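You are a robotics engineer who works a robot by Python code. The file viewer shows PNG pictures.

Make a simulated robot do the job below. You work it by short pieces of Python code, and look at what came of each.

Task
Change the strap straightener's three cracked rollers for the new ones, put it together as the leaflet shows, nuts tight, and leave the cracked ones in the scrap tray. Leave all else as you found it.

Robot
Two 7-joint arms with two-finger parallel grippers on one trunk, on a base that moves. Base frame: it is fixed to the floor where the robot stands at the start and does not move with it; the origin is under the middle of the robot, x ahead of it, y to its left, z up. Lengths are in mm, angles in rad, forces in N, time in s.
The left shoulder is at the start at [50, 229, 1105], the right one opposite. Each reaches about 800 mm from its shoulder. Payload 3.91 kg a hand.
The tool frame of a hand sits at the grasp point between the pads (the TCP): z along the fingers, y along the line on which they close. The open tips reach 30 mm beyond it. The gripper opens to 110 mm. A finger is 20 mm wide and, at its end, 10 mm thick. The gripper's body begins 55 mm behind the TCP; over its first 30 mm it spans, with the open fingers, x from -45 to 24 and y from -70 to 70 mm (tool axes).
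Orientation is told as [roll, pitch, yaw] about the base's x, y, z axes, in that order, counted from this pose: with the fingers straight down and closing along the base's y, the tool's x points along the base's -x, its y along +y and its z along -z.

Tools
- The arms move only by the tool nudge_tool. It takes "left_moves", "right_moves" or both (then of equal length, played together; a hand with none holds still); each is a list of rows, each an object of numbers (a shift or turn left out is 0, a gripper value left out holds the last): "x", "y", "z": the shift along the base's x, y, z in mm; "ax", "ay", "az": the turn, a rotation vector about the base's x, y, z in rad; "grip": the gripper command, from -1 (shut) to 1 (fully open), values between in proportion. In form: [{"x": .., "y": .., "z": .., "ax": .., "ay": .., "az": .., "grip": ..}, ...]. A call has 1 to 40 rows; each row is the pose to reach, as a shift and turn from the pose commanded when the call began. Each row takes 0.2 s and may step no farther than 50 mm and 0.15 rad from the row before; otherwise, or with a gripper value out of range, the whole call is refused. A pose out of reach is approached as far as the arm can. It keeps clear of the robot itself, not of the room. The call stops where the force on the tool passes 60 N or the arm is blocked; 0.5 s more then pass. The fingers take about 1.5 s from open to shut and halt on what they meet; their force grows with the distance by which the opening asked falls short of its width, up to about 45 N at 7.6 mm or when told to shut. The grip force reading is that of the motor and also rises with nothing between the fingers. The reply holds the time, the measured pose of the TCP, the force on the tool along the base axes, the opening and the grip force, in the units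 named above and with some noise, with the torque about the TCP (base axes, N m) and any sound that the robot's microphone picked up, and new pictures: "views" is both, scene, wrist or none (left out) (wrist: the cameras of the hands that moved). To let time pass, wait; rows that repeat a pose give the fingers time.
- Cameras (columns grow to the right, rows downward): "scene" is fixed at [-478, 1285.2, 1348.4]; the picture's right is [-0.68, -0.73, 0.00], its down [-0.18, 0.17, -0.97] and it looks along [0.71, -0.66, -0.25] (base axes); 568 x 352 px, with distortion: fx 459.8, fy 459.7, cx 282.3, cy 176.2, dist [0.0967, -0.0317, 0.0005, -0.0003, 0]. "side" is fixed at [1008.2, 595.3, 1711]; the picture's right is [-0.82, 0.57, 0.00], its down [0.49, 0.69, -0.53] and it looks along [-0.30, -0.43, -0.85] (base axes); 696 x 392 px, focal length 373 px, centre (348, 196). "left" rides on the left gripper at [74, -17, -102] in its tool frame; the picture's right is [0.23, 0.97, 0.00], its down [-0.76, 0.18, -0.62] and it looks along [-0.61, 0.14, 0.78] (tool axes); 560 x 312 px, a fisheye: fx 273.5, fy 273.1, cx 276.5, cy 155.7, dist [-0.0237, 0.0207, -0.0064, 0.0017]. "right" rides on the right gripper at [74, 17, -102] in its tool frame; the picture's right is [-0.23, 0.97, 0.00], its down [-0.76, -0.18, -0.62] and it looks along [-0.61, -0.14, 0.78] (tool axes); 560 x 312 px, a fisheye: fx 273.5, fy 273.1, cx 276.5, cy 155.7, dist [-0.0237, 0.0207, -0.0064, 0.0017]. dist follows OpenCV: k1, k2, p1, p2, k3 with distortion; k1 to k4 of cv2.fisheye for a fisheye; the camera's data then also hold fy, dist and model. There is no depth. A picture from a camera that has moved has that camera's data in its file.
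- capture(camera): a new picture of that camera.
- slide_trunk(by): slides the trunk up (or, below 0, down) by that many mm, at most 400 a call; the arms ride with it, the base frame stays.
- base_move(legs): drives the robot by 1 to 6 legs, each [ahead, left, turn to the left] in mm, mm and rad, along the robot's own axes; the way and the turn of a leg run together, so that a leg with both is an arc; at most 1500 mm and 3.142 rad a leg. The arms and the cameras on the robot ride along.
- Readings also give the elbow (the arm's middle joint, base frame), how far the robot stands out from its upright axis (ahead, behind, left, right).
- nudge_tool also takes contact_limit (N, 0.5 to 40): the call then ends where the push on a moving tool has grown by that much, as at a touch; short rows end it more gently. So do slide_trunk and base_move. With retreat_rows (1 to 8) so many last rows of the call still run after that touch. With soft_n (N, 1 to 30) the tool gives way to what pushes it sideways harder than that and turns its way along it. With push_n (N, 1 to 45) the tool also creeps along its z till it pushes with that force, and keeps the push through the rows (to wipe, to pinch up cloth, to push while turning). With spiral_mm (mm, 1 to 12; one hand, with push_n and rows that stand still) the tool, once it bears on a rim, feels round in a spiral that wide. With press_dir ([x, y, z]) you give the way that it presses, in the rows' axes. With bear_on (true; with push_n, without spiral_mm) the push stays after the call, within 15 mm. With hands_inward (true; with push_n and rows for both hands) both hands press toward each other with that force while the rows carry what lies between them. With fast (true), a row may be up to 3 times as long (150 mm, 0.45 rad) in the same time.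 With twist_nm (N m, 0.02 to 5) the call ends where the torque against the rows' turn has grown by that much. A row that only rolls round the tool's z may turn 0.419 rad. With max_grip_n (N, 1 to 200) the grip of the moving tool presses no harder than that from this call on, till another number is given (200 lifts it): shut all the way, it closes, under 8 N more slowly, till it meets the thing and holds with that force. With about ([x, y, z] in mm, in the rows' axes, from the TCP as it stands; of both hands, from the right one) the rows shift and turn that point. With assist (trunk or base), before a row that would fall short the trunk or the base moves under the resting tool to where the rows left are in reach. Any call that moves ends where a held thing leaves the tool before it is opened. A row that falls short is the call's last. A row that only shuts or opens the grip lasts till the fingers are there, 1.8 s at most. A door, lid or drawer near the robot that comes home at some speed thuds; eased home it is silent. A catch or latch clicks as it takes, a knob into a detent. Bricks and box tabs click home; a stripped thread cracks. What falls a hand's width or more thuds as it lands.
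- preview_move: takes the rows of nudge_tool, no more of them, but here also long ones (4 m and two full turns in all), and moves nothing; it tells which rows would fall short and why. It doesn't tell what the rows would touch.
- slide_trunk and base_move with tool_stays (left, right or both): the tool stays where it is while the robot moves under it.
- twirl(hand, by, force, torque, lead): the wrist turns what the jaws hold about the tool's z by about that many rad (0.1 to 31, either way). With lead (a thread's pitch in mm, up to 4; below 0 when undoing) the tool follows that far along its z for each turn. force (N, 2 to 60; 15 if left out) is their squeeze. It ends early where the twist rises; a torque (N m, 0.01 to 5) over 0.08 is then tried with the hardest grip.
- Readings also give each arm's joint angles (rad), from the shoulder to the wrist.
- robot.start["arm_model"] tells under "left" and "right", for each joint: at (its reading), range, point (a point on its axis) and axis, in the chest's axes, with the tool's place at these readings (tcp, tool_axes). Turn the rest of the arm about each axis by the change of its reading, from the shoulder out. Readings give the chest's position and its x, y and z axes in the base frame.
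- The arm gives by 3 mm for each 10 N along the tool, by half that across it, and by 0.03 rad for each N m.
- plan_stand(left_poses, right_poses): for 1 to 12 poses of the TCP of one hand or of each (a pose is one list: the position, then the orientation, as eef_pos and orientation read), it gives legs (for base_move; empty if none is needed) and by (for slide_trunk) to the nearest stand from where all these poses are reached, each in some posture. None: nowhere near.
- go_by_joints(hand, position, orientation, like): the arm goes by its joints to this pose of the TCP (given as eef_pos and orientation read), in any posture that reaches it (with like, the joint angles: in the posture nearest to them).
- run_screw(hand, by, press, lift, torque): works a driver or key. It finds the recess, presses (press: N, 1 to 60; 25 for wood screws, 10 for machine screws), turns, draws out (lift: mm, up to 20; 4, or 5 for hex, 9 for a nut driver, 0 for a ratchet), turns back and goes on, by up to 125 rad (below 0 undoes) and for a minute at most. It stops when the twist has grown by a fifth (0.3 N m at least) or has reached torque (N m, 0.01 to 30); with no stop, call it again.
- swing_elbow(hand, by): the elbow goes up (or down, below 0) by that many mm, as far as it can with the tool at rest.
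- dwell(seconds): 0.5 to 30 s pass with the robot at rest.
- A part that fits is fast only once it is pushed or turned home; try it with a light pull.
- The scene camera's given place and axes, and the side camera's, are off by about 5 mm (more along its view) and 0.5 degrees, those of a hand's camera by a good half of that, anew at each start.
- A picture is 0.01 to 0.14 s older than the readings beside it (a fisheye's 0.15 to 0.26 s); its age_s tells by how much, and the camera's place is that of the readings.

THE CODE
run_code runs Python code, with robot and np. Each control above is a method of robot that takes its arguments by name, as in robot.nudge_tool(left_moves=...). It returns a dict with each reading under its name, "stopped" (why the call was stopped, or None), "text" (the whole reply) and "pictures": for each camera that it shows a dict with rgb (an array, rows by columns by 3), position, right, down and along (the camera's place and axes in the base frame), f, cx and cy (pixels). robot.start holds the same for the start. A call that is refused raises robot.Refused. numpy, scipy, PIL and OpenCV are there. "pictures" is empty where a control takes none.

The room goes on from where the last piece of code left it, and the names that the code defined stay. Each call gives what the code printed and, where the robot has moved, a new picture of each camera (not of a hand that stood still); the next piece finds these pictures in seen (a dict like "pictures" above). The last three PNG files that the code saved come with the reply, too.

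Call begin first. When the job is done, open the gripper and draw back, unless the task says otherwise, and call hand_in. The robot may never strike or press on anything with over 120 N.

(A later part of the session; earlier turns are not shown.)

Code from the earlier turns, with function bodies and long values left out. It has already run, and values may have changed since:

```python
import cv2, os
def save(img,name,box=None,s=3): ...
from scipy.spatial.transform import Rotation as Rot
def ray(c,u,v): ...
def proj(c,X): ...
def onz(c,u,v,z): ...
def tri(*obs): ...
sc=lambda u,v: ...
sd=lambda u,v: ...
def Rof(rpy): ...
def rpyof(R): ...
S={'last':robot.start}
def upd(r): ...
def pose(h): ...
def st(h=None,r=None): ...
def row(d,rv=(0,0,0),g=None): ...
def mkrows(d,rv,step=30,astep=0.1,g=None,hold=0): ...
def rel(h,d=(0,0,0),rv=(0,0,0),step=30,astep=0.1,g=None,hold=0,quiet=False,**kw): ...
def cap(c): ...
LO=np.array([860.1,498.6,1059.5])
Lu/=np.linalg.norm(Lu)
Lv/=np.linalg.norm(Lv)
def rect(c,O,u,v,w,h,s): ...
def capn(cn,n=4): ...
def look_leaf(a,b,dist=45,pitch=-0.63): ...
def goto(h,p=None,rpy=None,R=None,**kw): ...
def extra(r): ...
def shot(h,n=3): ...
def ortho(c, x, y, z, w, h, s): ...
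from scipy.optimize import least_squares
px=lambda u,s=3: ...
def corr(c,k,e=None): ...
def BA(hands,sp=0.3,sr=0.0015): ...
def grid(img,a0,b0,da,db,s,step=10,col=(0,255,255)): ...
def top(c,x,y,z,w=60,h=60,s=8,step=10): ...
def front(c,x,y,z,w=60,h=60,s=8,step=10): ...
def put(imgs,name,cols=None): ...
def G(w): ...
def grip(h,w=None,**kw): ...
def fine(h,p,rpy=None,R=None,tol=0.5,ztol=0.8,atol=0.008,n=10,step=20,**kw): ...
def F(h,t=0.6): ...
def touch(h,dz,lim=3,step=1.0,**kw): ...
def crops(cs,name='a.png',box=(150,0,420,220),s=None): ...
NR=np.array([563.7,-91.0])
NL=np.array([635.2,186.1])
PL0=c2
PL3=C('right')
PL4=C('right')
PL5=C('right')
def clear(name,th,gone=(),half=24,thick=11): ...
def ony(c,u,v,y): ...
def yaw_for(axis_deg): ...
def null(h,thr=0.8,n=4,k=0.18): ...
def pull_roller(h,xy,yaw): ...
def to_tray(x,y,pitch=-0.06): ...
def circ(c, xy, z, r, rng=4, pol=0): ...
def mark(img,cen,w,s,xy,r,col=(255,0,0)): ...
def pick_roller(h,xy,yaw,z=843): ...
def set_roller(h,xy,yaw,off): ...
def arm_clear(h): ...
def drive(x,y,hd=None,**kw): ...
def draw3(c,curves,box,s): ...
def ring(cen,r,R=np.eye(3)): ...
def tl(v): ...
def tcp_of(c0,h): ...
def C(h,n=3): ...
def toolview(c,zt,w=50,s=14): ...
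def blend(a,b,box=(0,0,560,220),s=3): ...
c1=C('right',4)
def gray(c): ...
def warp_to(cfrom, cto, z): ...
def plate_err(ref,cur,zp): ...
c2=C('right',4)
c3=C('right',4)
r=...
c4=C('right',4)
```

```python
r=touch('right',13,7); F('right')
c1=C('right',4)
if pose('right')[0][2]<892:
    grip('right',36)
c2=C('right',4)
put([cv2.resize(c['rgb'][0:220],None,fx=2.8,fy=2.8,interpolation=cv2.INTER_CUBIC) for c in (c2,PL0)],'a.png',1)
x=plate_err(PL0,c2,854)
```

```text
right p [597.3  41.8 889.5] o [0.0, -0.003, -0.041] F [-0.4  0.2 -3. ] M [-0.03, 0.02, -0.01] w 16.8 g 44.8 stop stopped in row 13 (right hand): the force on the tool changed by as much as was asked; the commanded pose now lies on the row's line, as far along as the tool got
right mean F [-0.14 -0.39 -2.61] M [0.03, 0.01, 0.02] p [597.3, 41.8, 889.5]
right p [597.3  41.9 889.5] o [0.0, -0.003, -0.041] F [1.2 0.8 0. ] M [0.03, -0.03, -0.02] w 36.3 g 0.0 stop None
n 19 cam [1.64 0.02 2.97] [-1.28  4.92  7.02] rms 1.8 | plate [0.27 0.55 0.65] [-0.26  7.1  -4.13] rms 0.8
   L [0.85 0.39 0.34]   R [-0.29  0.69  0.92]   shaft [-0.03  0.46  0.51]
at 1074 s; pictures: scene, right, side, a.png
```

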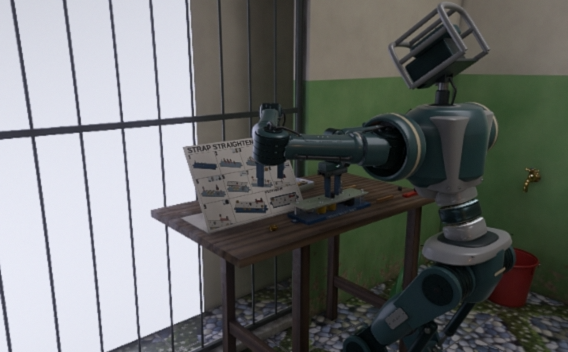

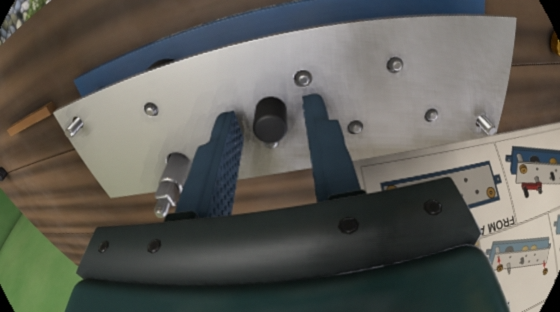

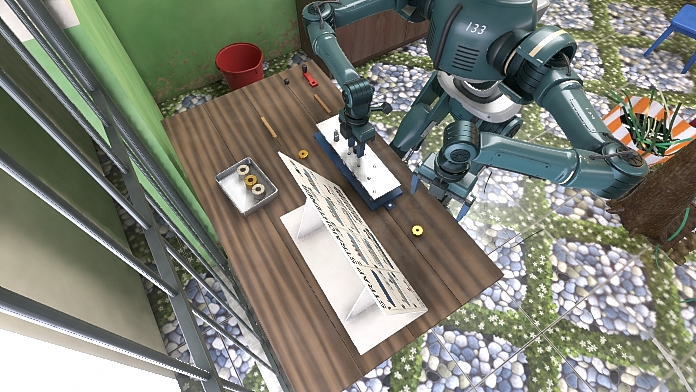

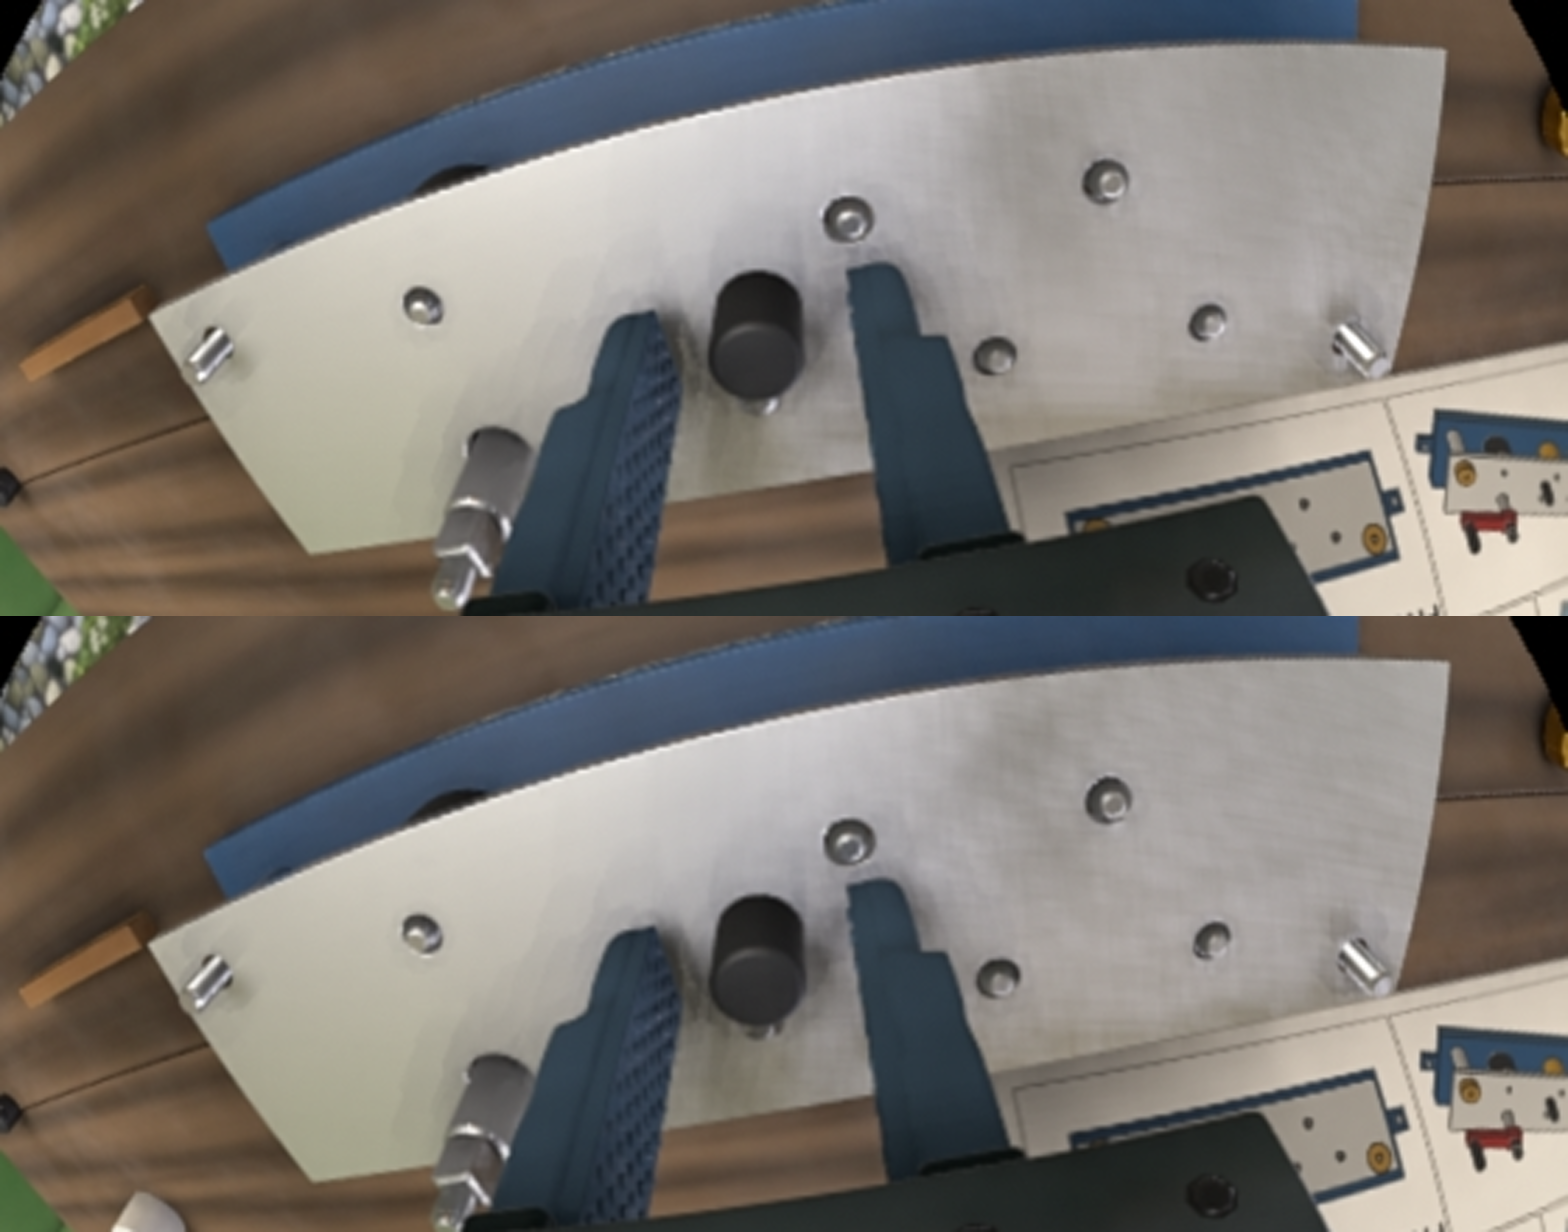

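```python
rel('right',(0,0,30),step=5,contact_limit=4); rel('right',(0,0,50),step=15)
goto('right',(715,-69,960),(0,0,-1.62),g=G(45))
fine('right',(715.4,-69.1,860),(0,0,-1.62),n=2)
c1=C('right',4)
q=circ(c1,(715.4,-69.1),814,14.3); print(q)
put([mark(top(c1,715.4,-69.1,814,44,44,16,5),(715.4,-69.1),44,16,q,14.3)],'a.png')
```

```text
right p [597.2  42.8 920.2] o [0.0, -0.003, -0.041] F [ 0.  -0.2 -1.1] M [0.01, 0.0, 0.0] w 36.3 g 0.0 stop None
right p [598.4  42.9 969.9] o [0.0, -0.003, -0.041] F [-1.  -1.5  0.2] M [0.01, 0.04, 0.02] w 36.3 g 0.1 stop None
right p [713.6 -68.6 959.2] o [-0.007, -0.003, -1.623] F [0.9 1.3 0. ] M [-0.03, 0.01, 0.01] w 45.3 g 0.0 stop None
right p [716.8 -70.1 861. ] o [-0.001, 0.004, -1.62] F [ 0.6 -0.8 -0.7] M [-0.02, -0.01, 0.0] w 45.3 g 0.0 stop None
OFF 2.0 right joints allow a turn about the tool's z of: [3.665, -2.269] | stops so far: 1
[718.4 -69.1]
at 1082 s; pictures: scene, right, side, a.png
```

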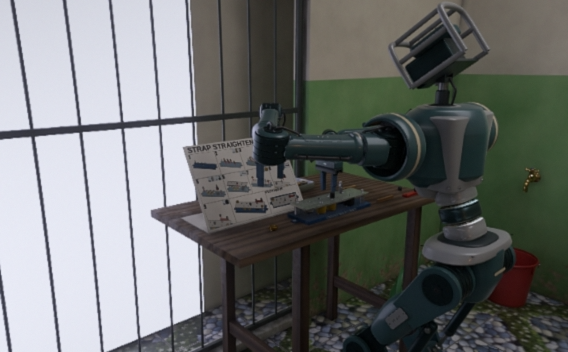

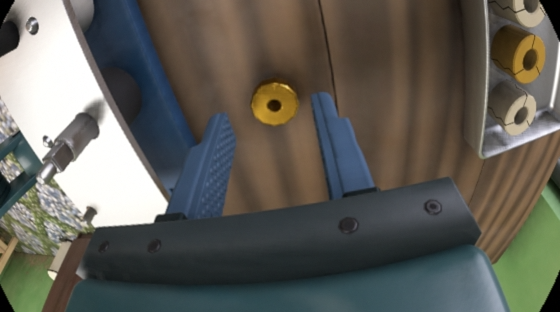

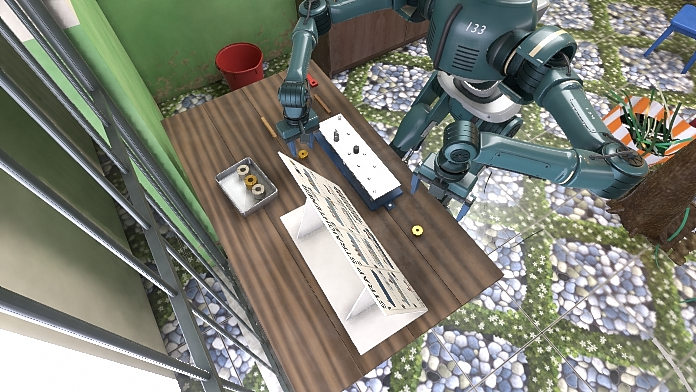

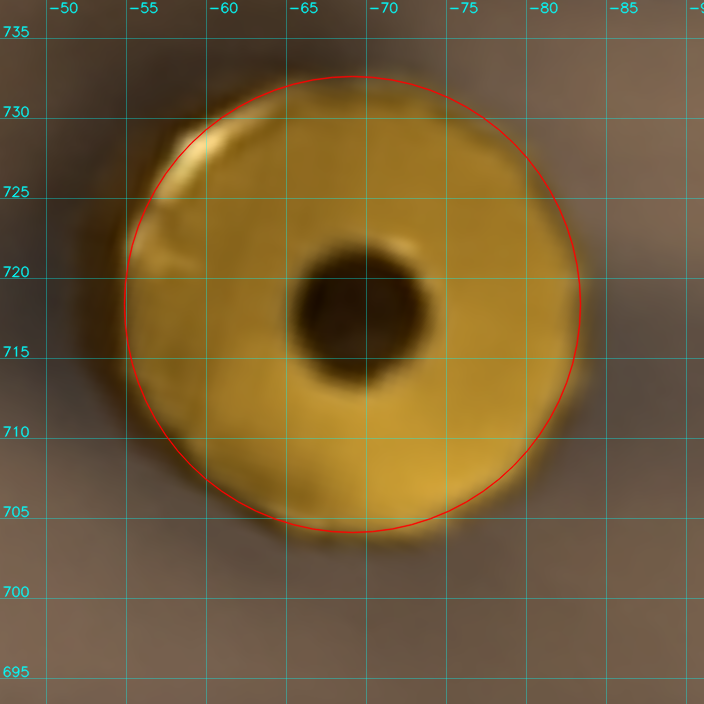

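```python
fine('right',(716.3,-69.5,833.5),(0,0,-1.62),n=2,contact_limit=4,step=6)
c1=C('right',4)
grip('right',None,max_grip_n=200); F('right')
c2=C('right',4); print(c1['tcp'][0],c2['tcp'][0])
zt=c2['tcp'][0][2]-814
put([toolview(c1,zt,44,16),toolview(c2,zt,44,16)],'a.png')
```

```text
right p [716.7 -68.7 835.2] o [0.006, -0.002, -1.619] F [-0.2 -0.4  0.4] M [0.0, 0.02, -0.02] w 45.3 g 0.1 stop None
OFF 1.9 right joints allow a turn about the tool's z of: [3.665, -2.269] | stops so far: 1
right p [716.8 -68.7 835.3] o [0.006, -0.002, -1.619] F [-0.7  0.  -0.3] M [-0.02, 0.04, -0.01] w 28.2 g 44.9 stop None
right mean F [-0.36  0.5   0.1 ] M [0.02, -0.01, -0.01] p [716.8, -68.7, 835.3]
[716.69 -68.26 834.59] [716.74 -68.33 834.68]
at 1086 s; pictures: scene, right, side, a.png
```

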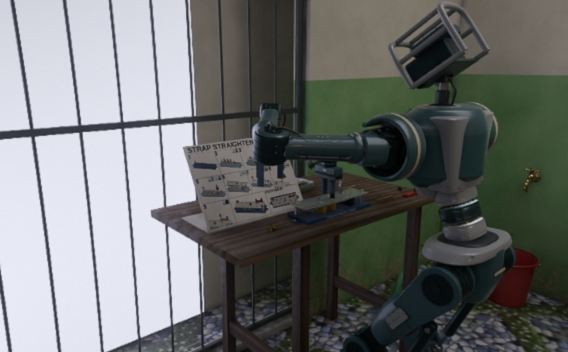

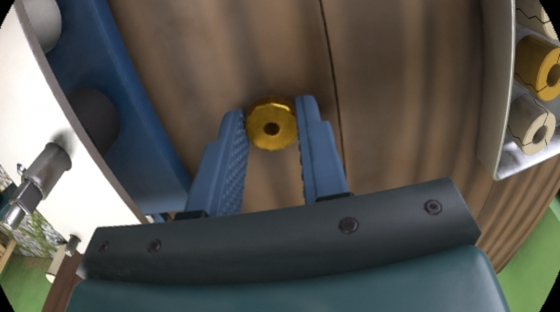

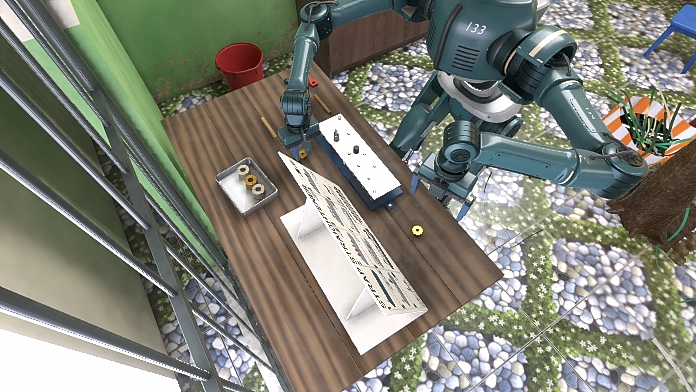

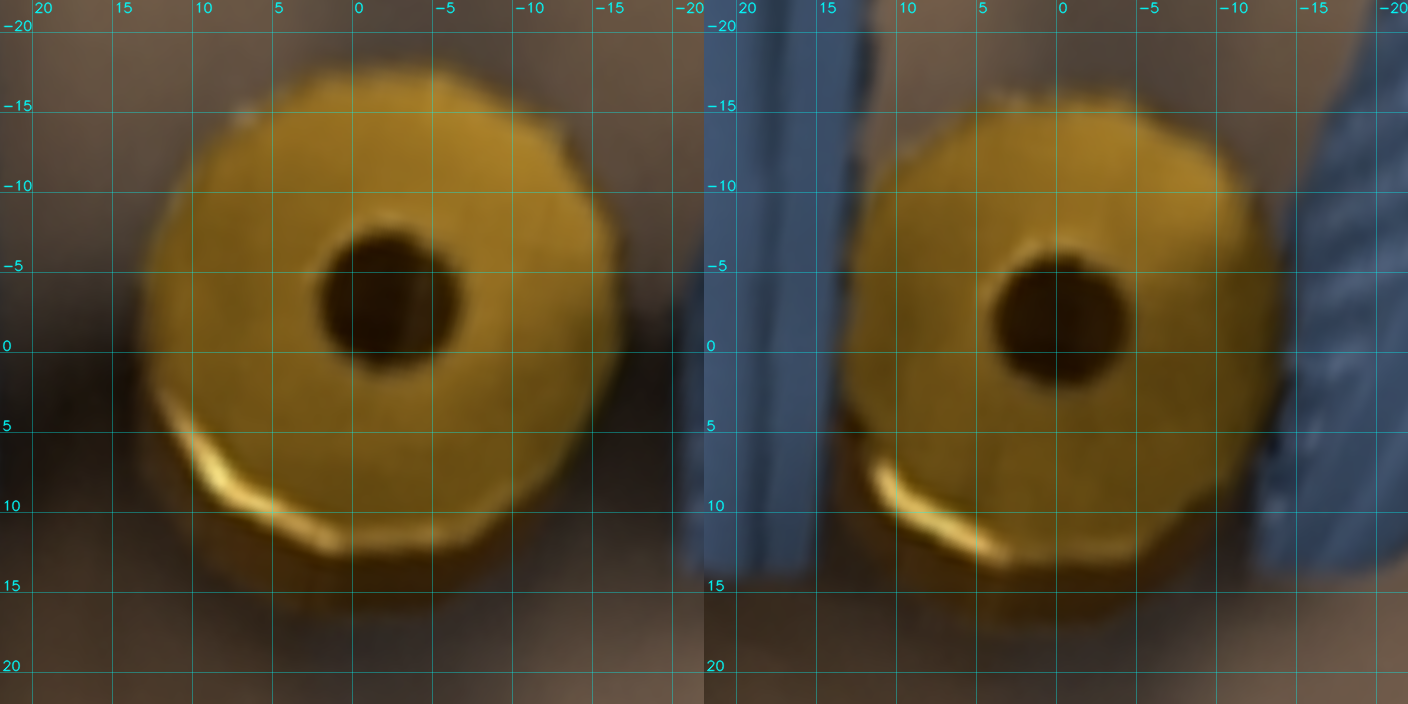

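```python
grip('right',38)
rel('right',(0,-1.8,-0.8),hold=2)
grip('right',None)
c2=C('right',4); zt=c2['tcp'][0][2]-814; print(zt)
rel('right',(0,0,30),step=6); 
c3=C('right',4)
put([toolview(c2,zt,44,16),toolview(c3,zt,44,16)],'a.png')
goto('right',(715,-70,965)); goto('right',(563.7,-91,965),(0,0,0.3))
Rw=Rof((0,0,0.3))
fine('right',np.r_[NR,925]-Rw@[12,0,0],R=Rw,n=1)
c4=C('right',4); print(extra(S['last']))
put([top(c4,*NR,z,40,40,16,5) for z in (867,854)],'b.png')
```

```text
right p [716.8 -68.7 835.3] o [0.006, -0.002, -1.619] F [ 0.5  0.1 -0.8] M [0.01, -0.02, -0.01] w 38.4 g 0.1 stop None
right p [717.8 -71.2 833.6] o [0.006, -0.002, -1.619] F [-0.4  0.1 -0.1] M [0.02, -0.02, -0.02] w 38.4 g 0.1 stop None
right p [717.7 -71.4 833.5] o [0.006, -0.002, -1.619] F [-0.1 -0.2  0.3] M [0.0, 0.04, -0.03] w 27.8 g 44.9 stop None
20.21826045040052
right p [714.9 -71.  864.1] o [0.006, -0.002, -1.619] F [-1.1 -0.2 -0.1] M [-0.03, 0.01, -0.03] w 27.8 g 44.9 stop None
right p [716.8 -69.3 966.7] o [0.006, -0.002, -1.619] F [ 0.3  0.5 -1.5] M [0.01, 0.0, -0.02] w 27.8 g 45.2 stop None
right p [563.  -92.3 964.8] o [-0.005, -0.003, 0.299] F [-0.1 -0.6 -0.1] M [-0.03, -0.01, 0.0] w 27.8 g 44.9 stop None
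right p [575.3 -86.3 924.5] o [-0.005, -0.002, 0.296] F [ 0.   0.2 -0.6] M [0.0, -0.01, 0.01] w 27.8 g 45.3 stop None
right joints allow a turn about the tool's z of: [5.061, -0.698] | stops so far: 1
at 1097 s; pictures: scene, right, side, a.png, b.png
```

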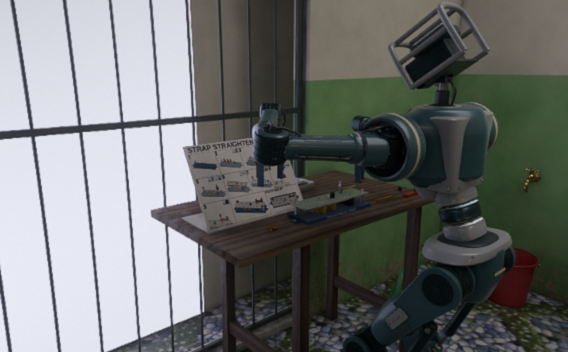

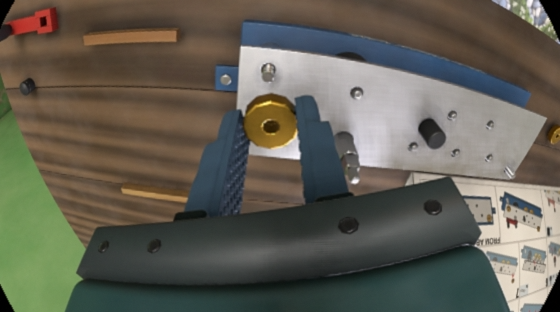

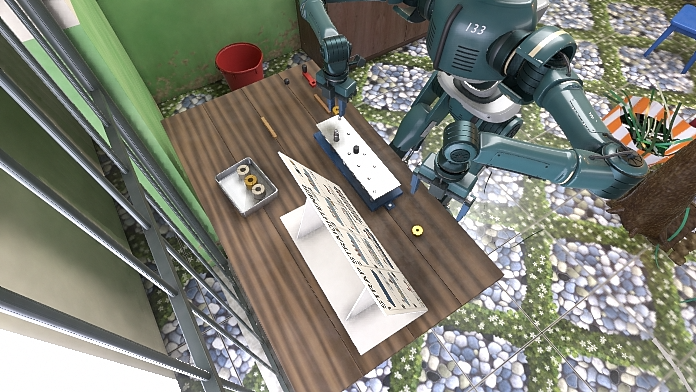

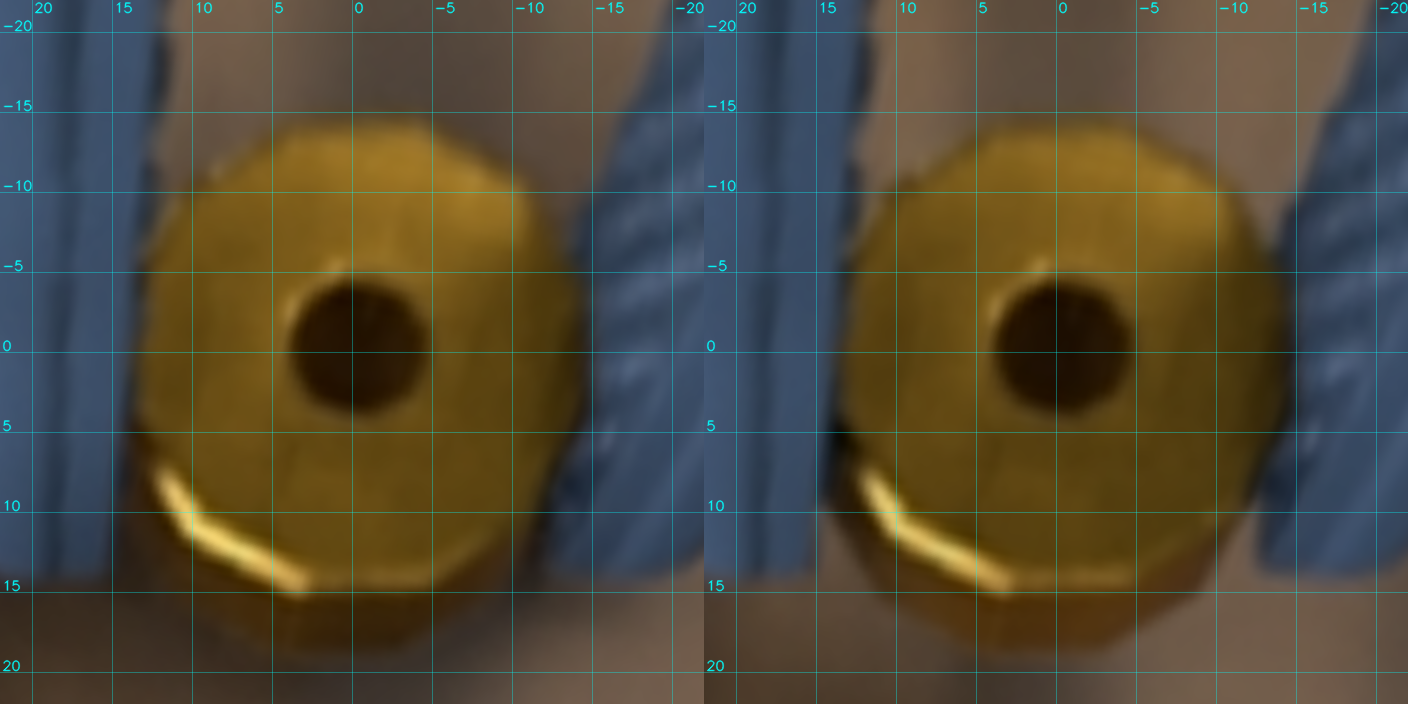

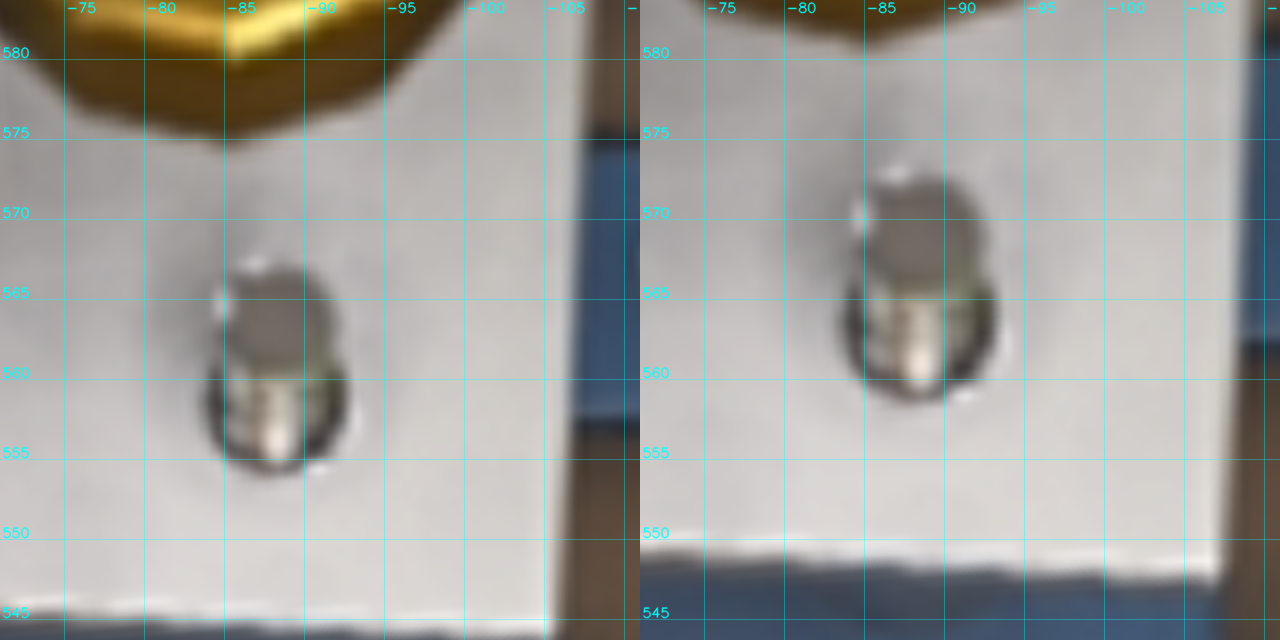

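```python
p,R=c4['tcp']; d=np.array([563.6,-88.3])-(p+R@[-.3,-.3,20])[:2]; print(p,d)
rel('right',(*d,905-p[2]),step=5,hold=1,contact_limit=4)
c1=C('right',4)
r=touch('right',15,2.5); F('right')
c2=C('right',4); print(c2['tcp'][0])
crops([c1,c2],box=(190,20,360,200))
```

```text
[575.55 -84.47 925.57] [-12.44  -3.65]
right p [563.8 -91.  901.6] o [-0.003, -0.002, 0.296] F [ 0.5 -0.6 -0.8] M [-0.03, 0.0, 0.01] w 27.8 g 45.1 stop None
right p [562.7 -90.3 900.3] o [-0.005, -0.002, 0.296] F [-0.4  0.  -0.1] M [-0.01, -0.05, 0.0] w 27.8 g 44.7 stop stopped in row 5 (right hand): the force on the tool changed by as much as was asked; the commanded pose now lies on the row's line, as far along as the tool got
right mean F [ 0.6  -0.61  0.65] M [-0.04, -0.07, 0.01] p [561.9, -90.3, 900.8]
[563.85 -89.56 900.33]
at 1101 s; pictures: scene, right, side, a.png
```

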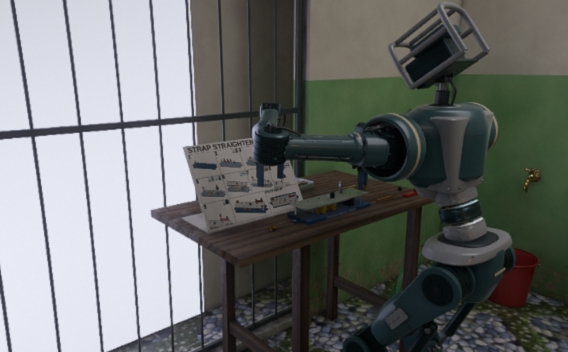

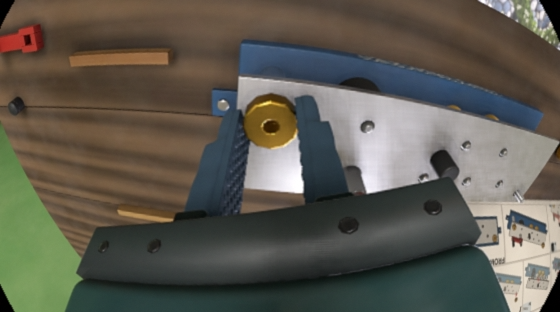

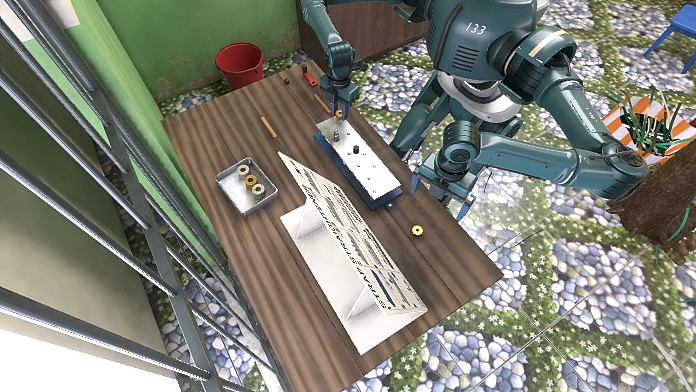

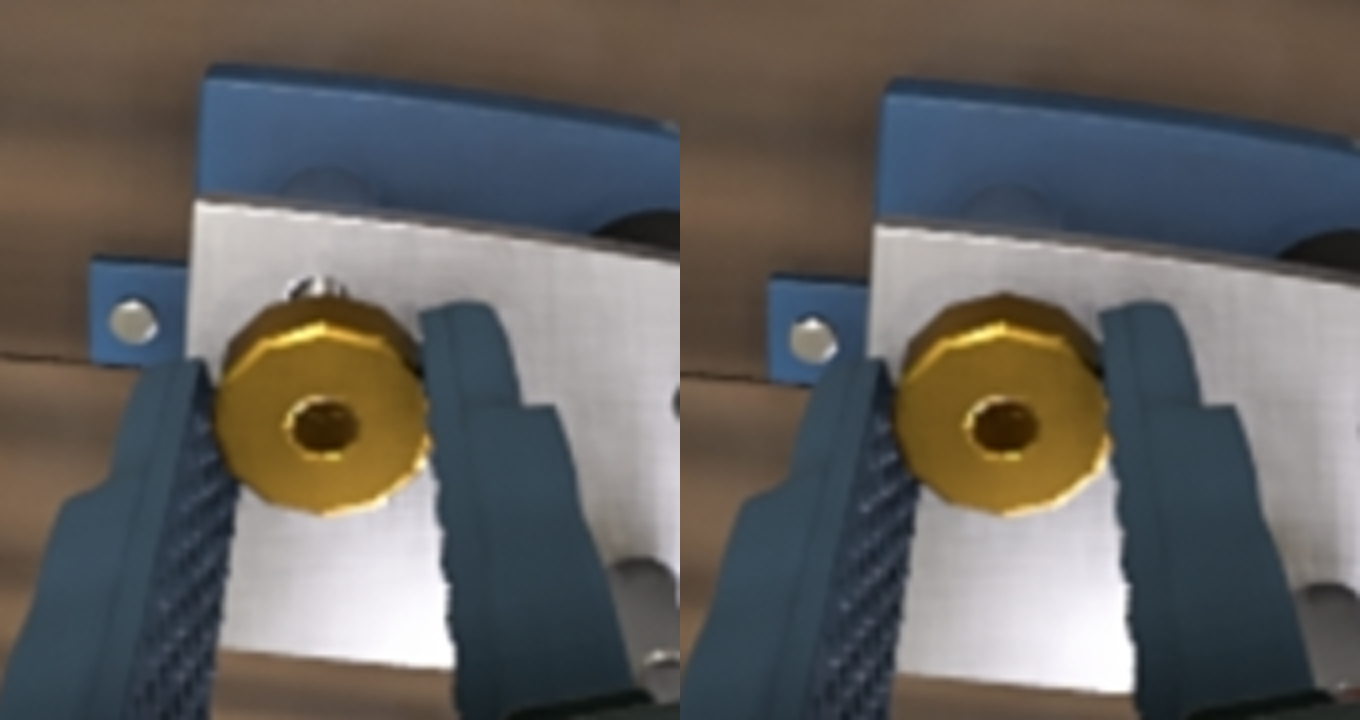

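```python
r=upd(robot.nudge_tool(right_moves=[row((0,0,0))]*5,push_n=5,spiral_mm=3)); st('right'); print(extra(r))
F('right')
c3=C('right',4); print(c3['tcp'][0])
crops([c2,c3],box=(190,20,360,200))
```

```text
right p [563.4 -90.8 893.4] o [-0.002, 0.0, 0.298] F [1.9 0.  1. ] M [0.03, -0.03, 0.0] w 27.8 g 44.9 stop stopped in row 5 (right hand): it sank and bears again, or is held from two sides; the commanded pose is now the measured one
right joints allow a turn about the tool's z of: [5.236, -0.873] | the right tool went since the first touch: [0.7, -0.6, -2.5] | stops so far: 1 | stopped in row 5 (right hand): it sank and bears again, or is held from two sides; the commanded pose is now the measured one
right mean F [ 1.05 -0.23  0.  ] M [0.01, 0.0, -0.01] p [563.4, -90.8, 893.4]
[565.27 -90.11 892.79]
at 1107 s; pictures: scene, right, side, a.png
```

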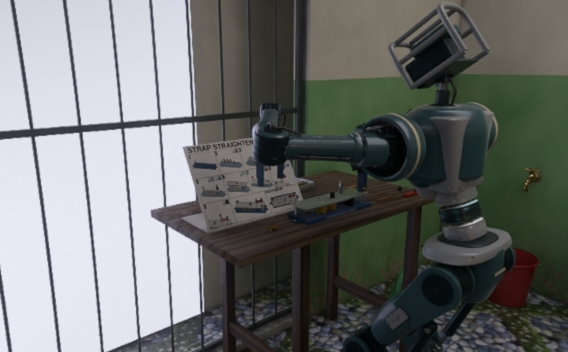

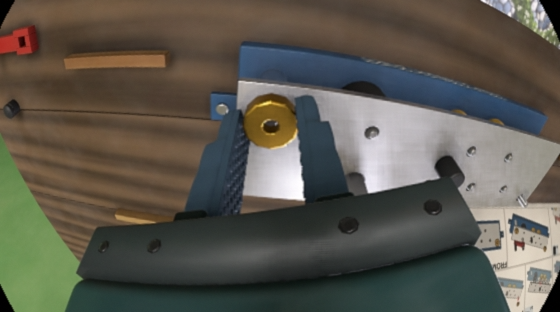

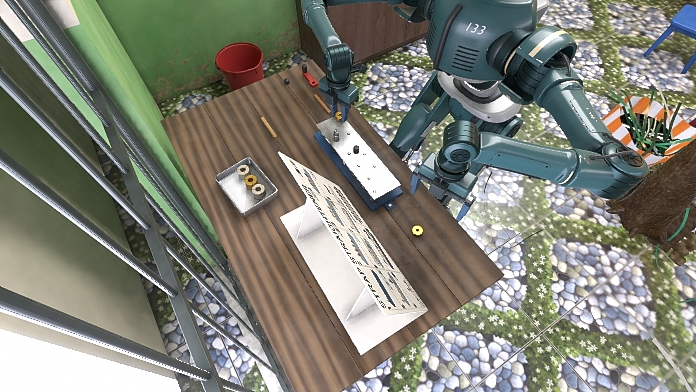

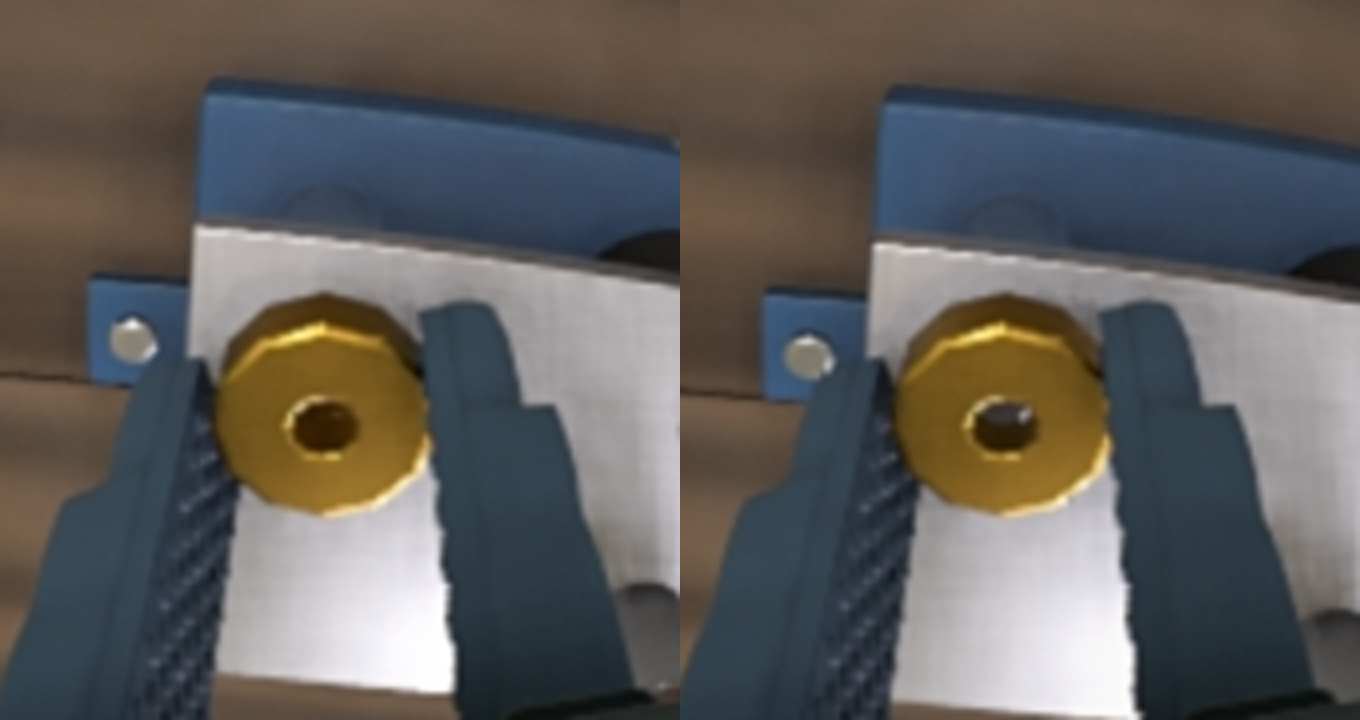

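```python
def turn(h,ang,lead=1.25,astep=0.2,**kw):
    # ang>0: clockwise seen from above
    n=int(np.ceil(abs(ang)/astep)); rows=[row((0,0,-lead*ang*i/n/(2*np.pi)),(0,0,-ang*i/n)) for i in range(1,n+1)]
    y0=S['last'][h+'_orientation'][2]
    r=upd(getattr(robot,'nudge_tool')(**{h+'_moves':rows},**kw)); st(h)
    e=extra(r)
    if 'heard' in e or 'reach' in e: print(e)
    return r
r=turn('right',4.712,lead=0,push_n=4,twist_nm=0.3); F('right')
c1=C('right',4); print(c1['tcp'][0])
r=rel('right',(0,0,3),step=0.5,contact_limit=4); F('right')
crops([c1,C('right')],box=(190,20,360,200))
```

```text
right p [563.1 -89.9 892.1] o [-0.005, -0.004, 1.867] F [-0.4  1.7  2.8] M [-0.03, -0.01, 0.05] w 27.8 g 45.2 stop None
right mean F [-1.08  1.35  2.95] M [-0.01, -0.01, 0.0] p [563.1, -89.9, 892.1]
[563.01 -89.43 891.89]
right p [563.1 -89.9 892.1] o [-0.008, -0.004, 1.868] F [0.1 0.8 0.2] M [0.01, 0.01, -0.03] w 27.8 g 45.0 stop stopped in row 6 (right hand): the force on the tool changed by as much as was asked; the commanded pose now lies on the row's line, as far along as the tool got
right mean F [-1.55  1.38 -0.36] M [-0.03, 0.0, -0.03] p [563.1, -89.9, 892.1]
at 1115 s; pictures: scene, right, side, a.png
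```

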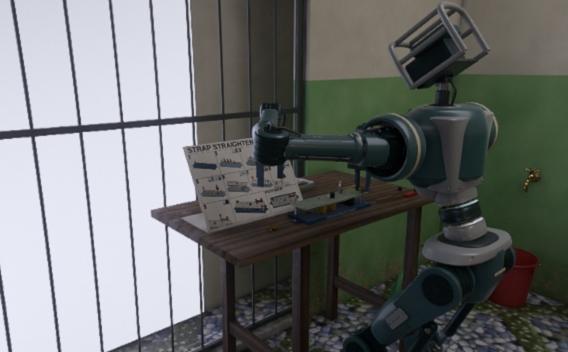

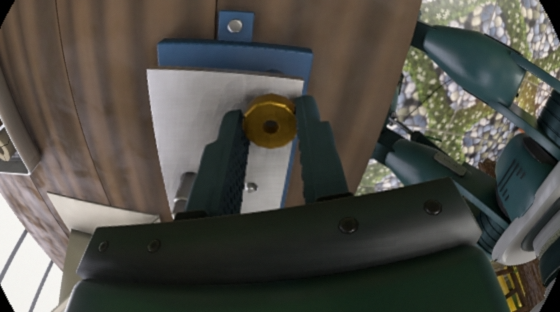

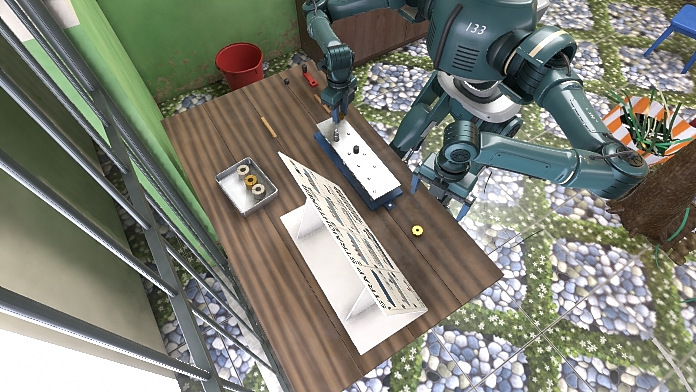

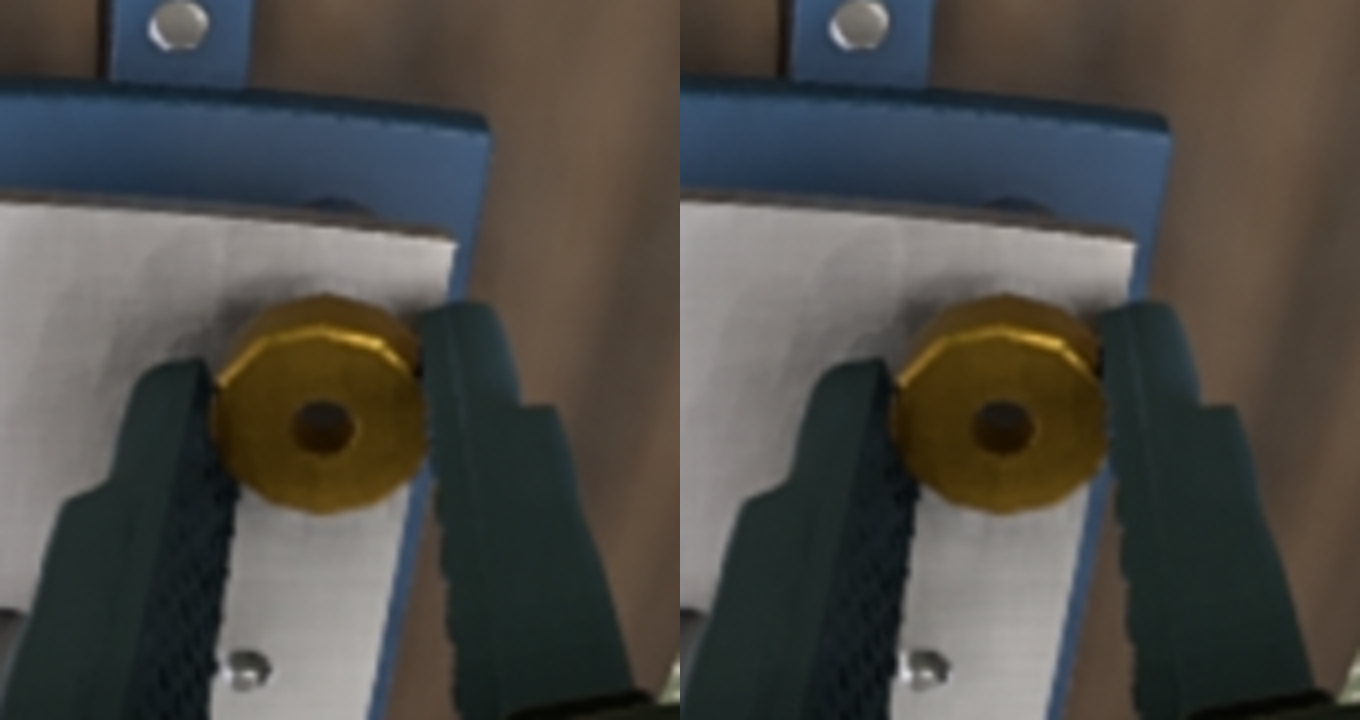

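```python
def stroke(h,ang=4.712,tw=0.2):
    grip_q(h,38)
    rel(h,rv=(0,0,ang),astep=0.3,quiet=True,hold=1)
    grip_q(h,None)
    r=upd(robot.dwell(seconds=0.6)); f=np.array(r[h+'_mean force'])
    if np.linalg.norm(f[:2])>2.5: rel(h,np.clip(f*[.15,.15,0],-1,1),hold=1,quiet=True)
    r=turn(h,ang,twist_nm=tw); F(h); return r
def grip_q(h,w):
    return upd(robot.nudge_tool(**{h+'_moves':[dict(grip=-1. if w is None else float(G(w)))]*3}))
tot=4.7; cs=[]
for i in range(6):
    r=stroke('right'); cs.append(C('right',2))
    if r['stopped']: break
    tot+=4.712
print(tot,S['last']['right_orientation'],S['last']['right_elbow'])
crops(cs,box=(220,70,330,180))
```

```text
right p [562.9 -90.1 890.7] o [0.0, -0.005, 1.868] F [-1.2  1.3  0. ] M [0.11, 0.13, 0.02] w 27.9 g 44.5 stop None
right mean F [-1.69  1.83  0.13] M [0.1, 0.13, -0.03] p [562.9, -90.1, 890.7]
right p [562.8 -90.5 889.5] o [-0.002, -0.004, 1.865] F [-1.   1.4  0.3] M [-0.04, -0.02, 0.03] w 28.2 g 45.0 stop None
right mean F [-2.3   1.88  0.01] M [0.01, -0.03, 0.02] p [562.8, -90.5, 889.5]
right p [563.4 -90.9 889.1] o [0.001, -0.006, 1.872] F [-1.3  2.2  0.8] M [0.04, -0.04, 0.04] w 28.2 g 44.9 stop None
right mean F [-1.97  2.22 -0.01] M [0.01, 0.0, 0.04] p [563.4, -90.9, 889.1]
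right p [562.5 -89.4 888.1] o [-0.003, -0.009, 1.868] F [-1.7  2.3 -0.1] M [0.0, 0.0, 0.04] w 28.3 g 45.4 stop None
right mean F [-1.64  1.71  0.12] M [-0.04, -0.03, 0.03] p [562.5, -89.4, 888.0]
right p [564.  -91.  886.4] o [0.0, -0.004, -2.244] F [0.  0.  0.1] M [-0.02, -0.02, -0.14] w 28.5 g 45.1 stop stopped in row 14 (right hand): the torque grew by the amount asked; the commanded pose is now the measured one
right mean F [0.42 0.31 0.01] M [0.01, 0.01, -0.05] p [564.0, -91.0, 886.4]
23.548 [-0.003, -0.005, -2.241] [459.7, -369.6, 1051.5]
at 1176 s; pictures: scene, right, side, a.png
```

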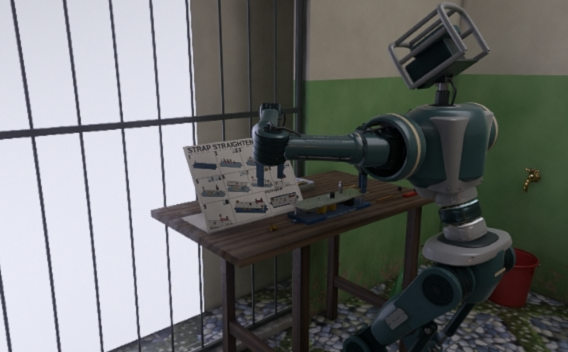

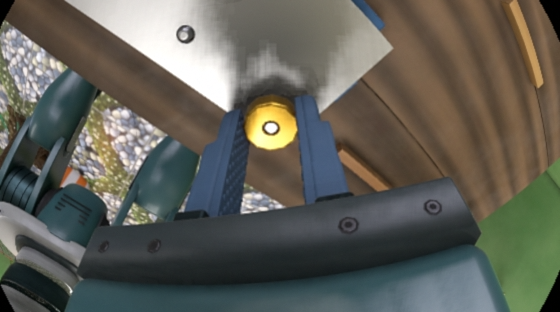

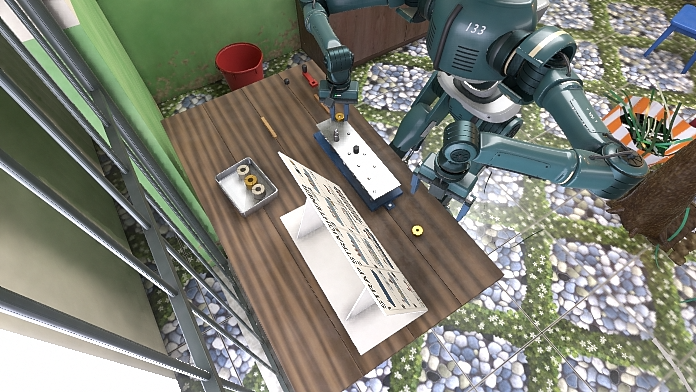

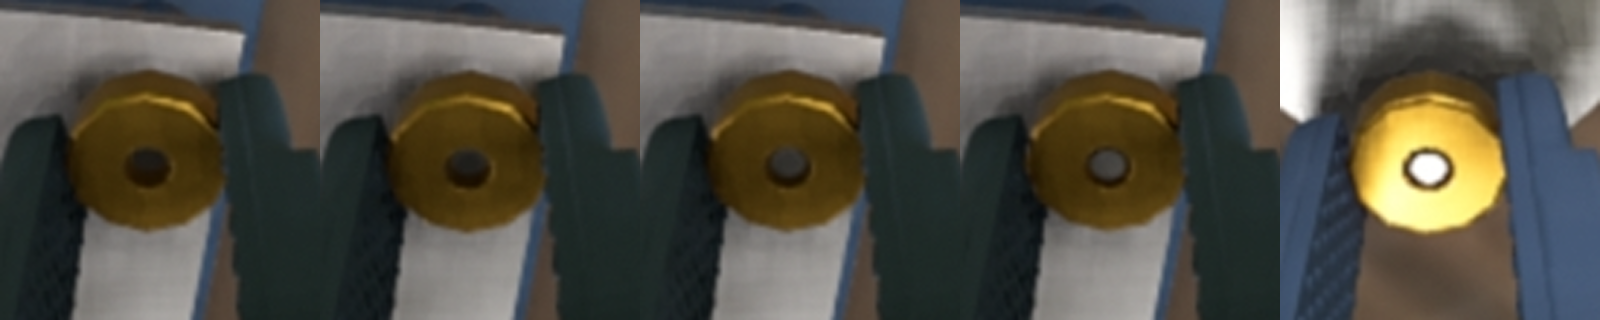

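```python
def Mz(h,n=3):
    return np.mean([upd(robot.dwell(seconds=0.5))[h+'_moment'][2] for i in range(n)])
def snug(h,target,da=0.03,n=20):
    y0=S['last'][h+'_orientation'][2]
    for i in range(n):
        r=rel(h,rv=(0,0,-da),hold=1,quiet=True); m=Mz(h); e=extra(r)
        print(round(-(i+1)*da,3),'yaw',round(S['last'][h+'_orientation'][2]-y0,3),'Mz',round(m,3),'w',S['last'][h+'_gripper_width'],'F',S['last'][h+'_mean force'],e[e.index('heard'):] if 'heard' in e else '')
        if abs(m)>target or r['stopped']: break
c1=C('right',3)
snug('right',0.45)
c2=C('right',3)
crops([c1,c2],box=(220,70,330,180))
```

```text
-0.03 yaw -0.024 Mz 0.103 w 28.5 F [0.27, -0.1, -0.35] 
-0.06 yaw -0.055 Mz 0.1 w 28.5 F [-0.3, 0.11, 0.18] 
-0.09 yaw -0.085 Mz 0.083 w 28.5 F [-0.17, -0.28, 0.09] 
-0.12 yaw -0.116 Mz 0.09 w 28.5 F [0.07, -0.59, -0.11] 
-0.15 yaw -0.144 Mz 0.117 w 28.5 F [0.16, -0.02, 0.4] 
-0.18 yaw -0.175 Mz 0.103 w 28.5 F [-0.29, 0.52, -0.02] 
-0.21 yaw -0.204 Mz 0.1 w 28.5 F [-0.2, -0.31, -0.09] 
-0.24 yaw -0.235 Mz 0.08 w 28.5 F [-0.07, 0.28, -0.18] 
-0.27 yaw -0.264 Mz 0.093 w 28.5 F [-0.1, -0.12, 0.45] 
-0.3 yaw -0.293 Mz 0.113 w 28.5 F [-0.01, -0.07, -0.49] 
-0.33 yaw -0.325 Mz 0.1 w 28.5 F [0.1, -0.03, -0.11] 
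-0.36 yaw -0.354 Mz 0.087 w 28.5 F [1.93, 2.09, 0.38] 
-0.39 yaw -0.383 Mz 0.107 w 28.5 F [-0.13, 0.11, 0.07] 
-0.42 yaw -0.414 Mz 0.12 w 28.5 F [-0.35, -0.13, 0.19] 
-0.45 yaw -0.445 Mz 0.107 w 28.5 F [1.69, -1.81, 0.38] 
-0.48 yaw -0.472 Mz 0.11 w 28.5 F [-0.03, -0.33, 0.3] 
-0.51 yaw -0.505 Mz 0.097 w 28.5 F [0.05, -0.14, 0.09] 
-0.54 yaw -0.534 Mz 0.113 w 28.5 F [0.07, 0.31, 0.07] 
-0.57 yaw -0.565 Mz 0.1 w 28.5 F [0.08, -0.07, -0.16] 
-0.6 yaw -0.592 Mz 0.137 w 28.5 F [0.29, -0.31, -0.09]
at 1216 s; pictures: scene, right, side, a.png
```

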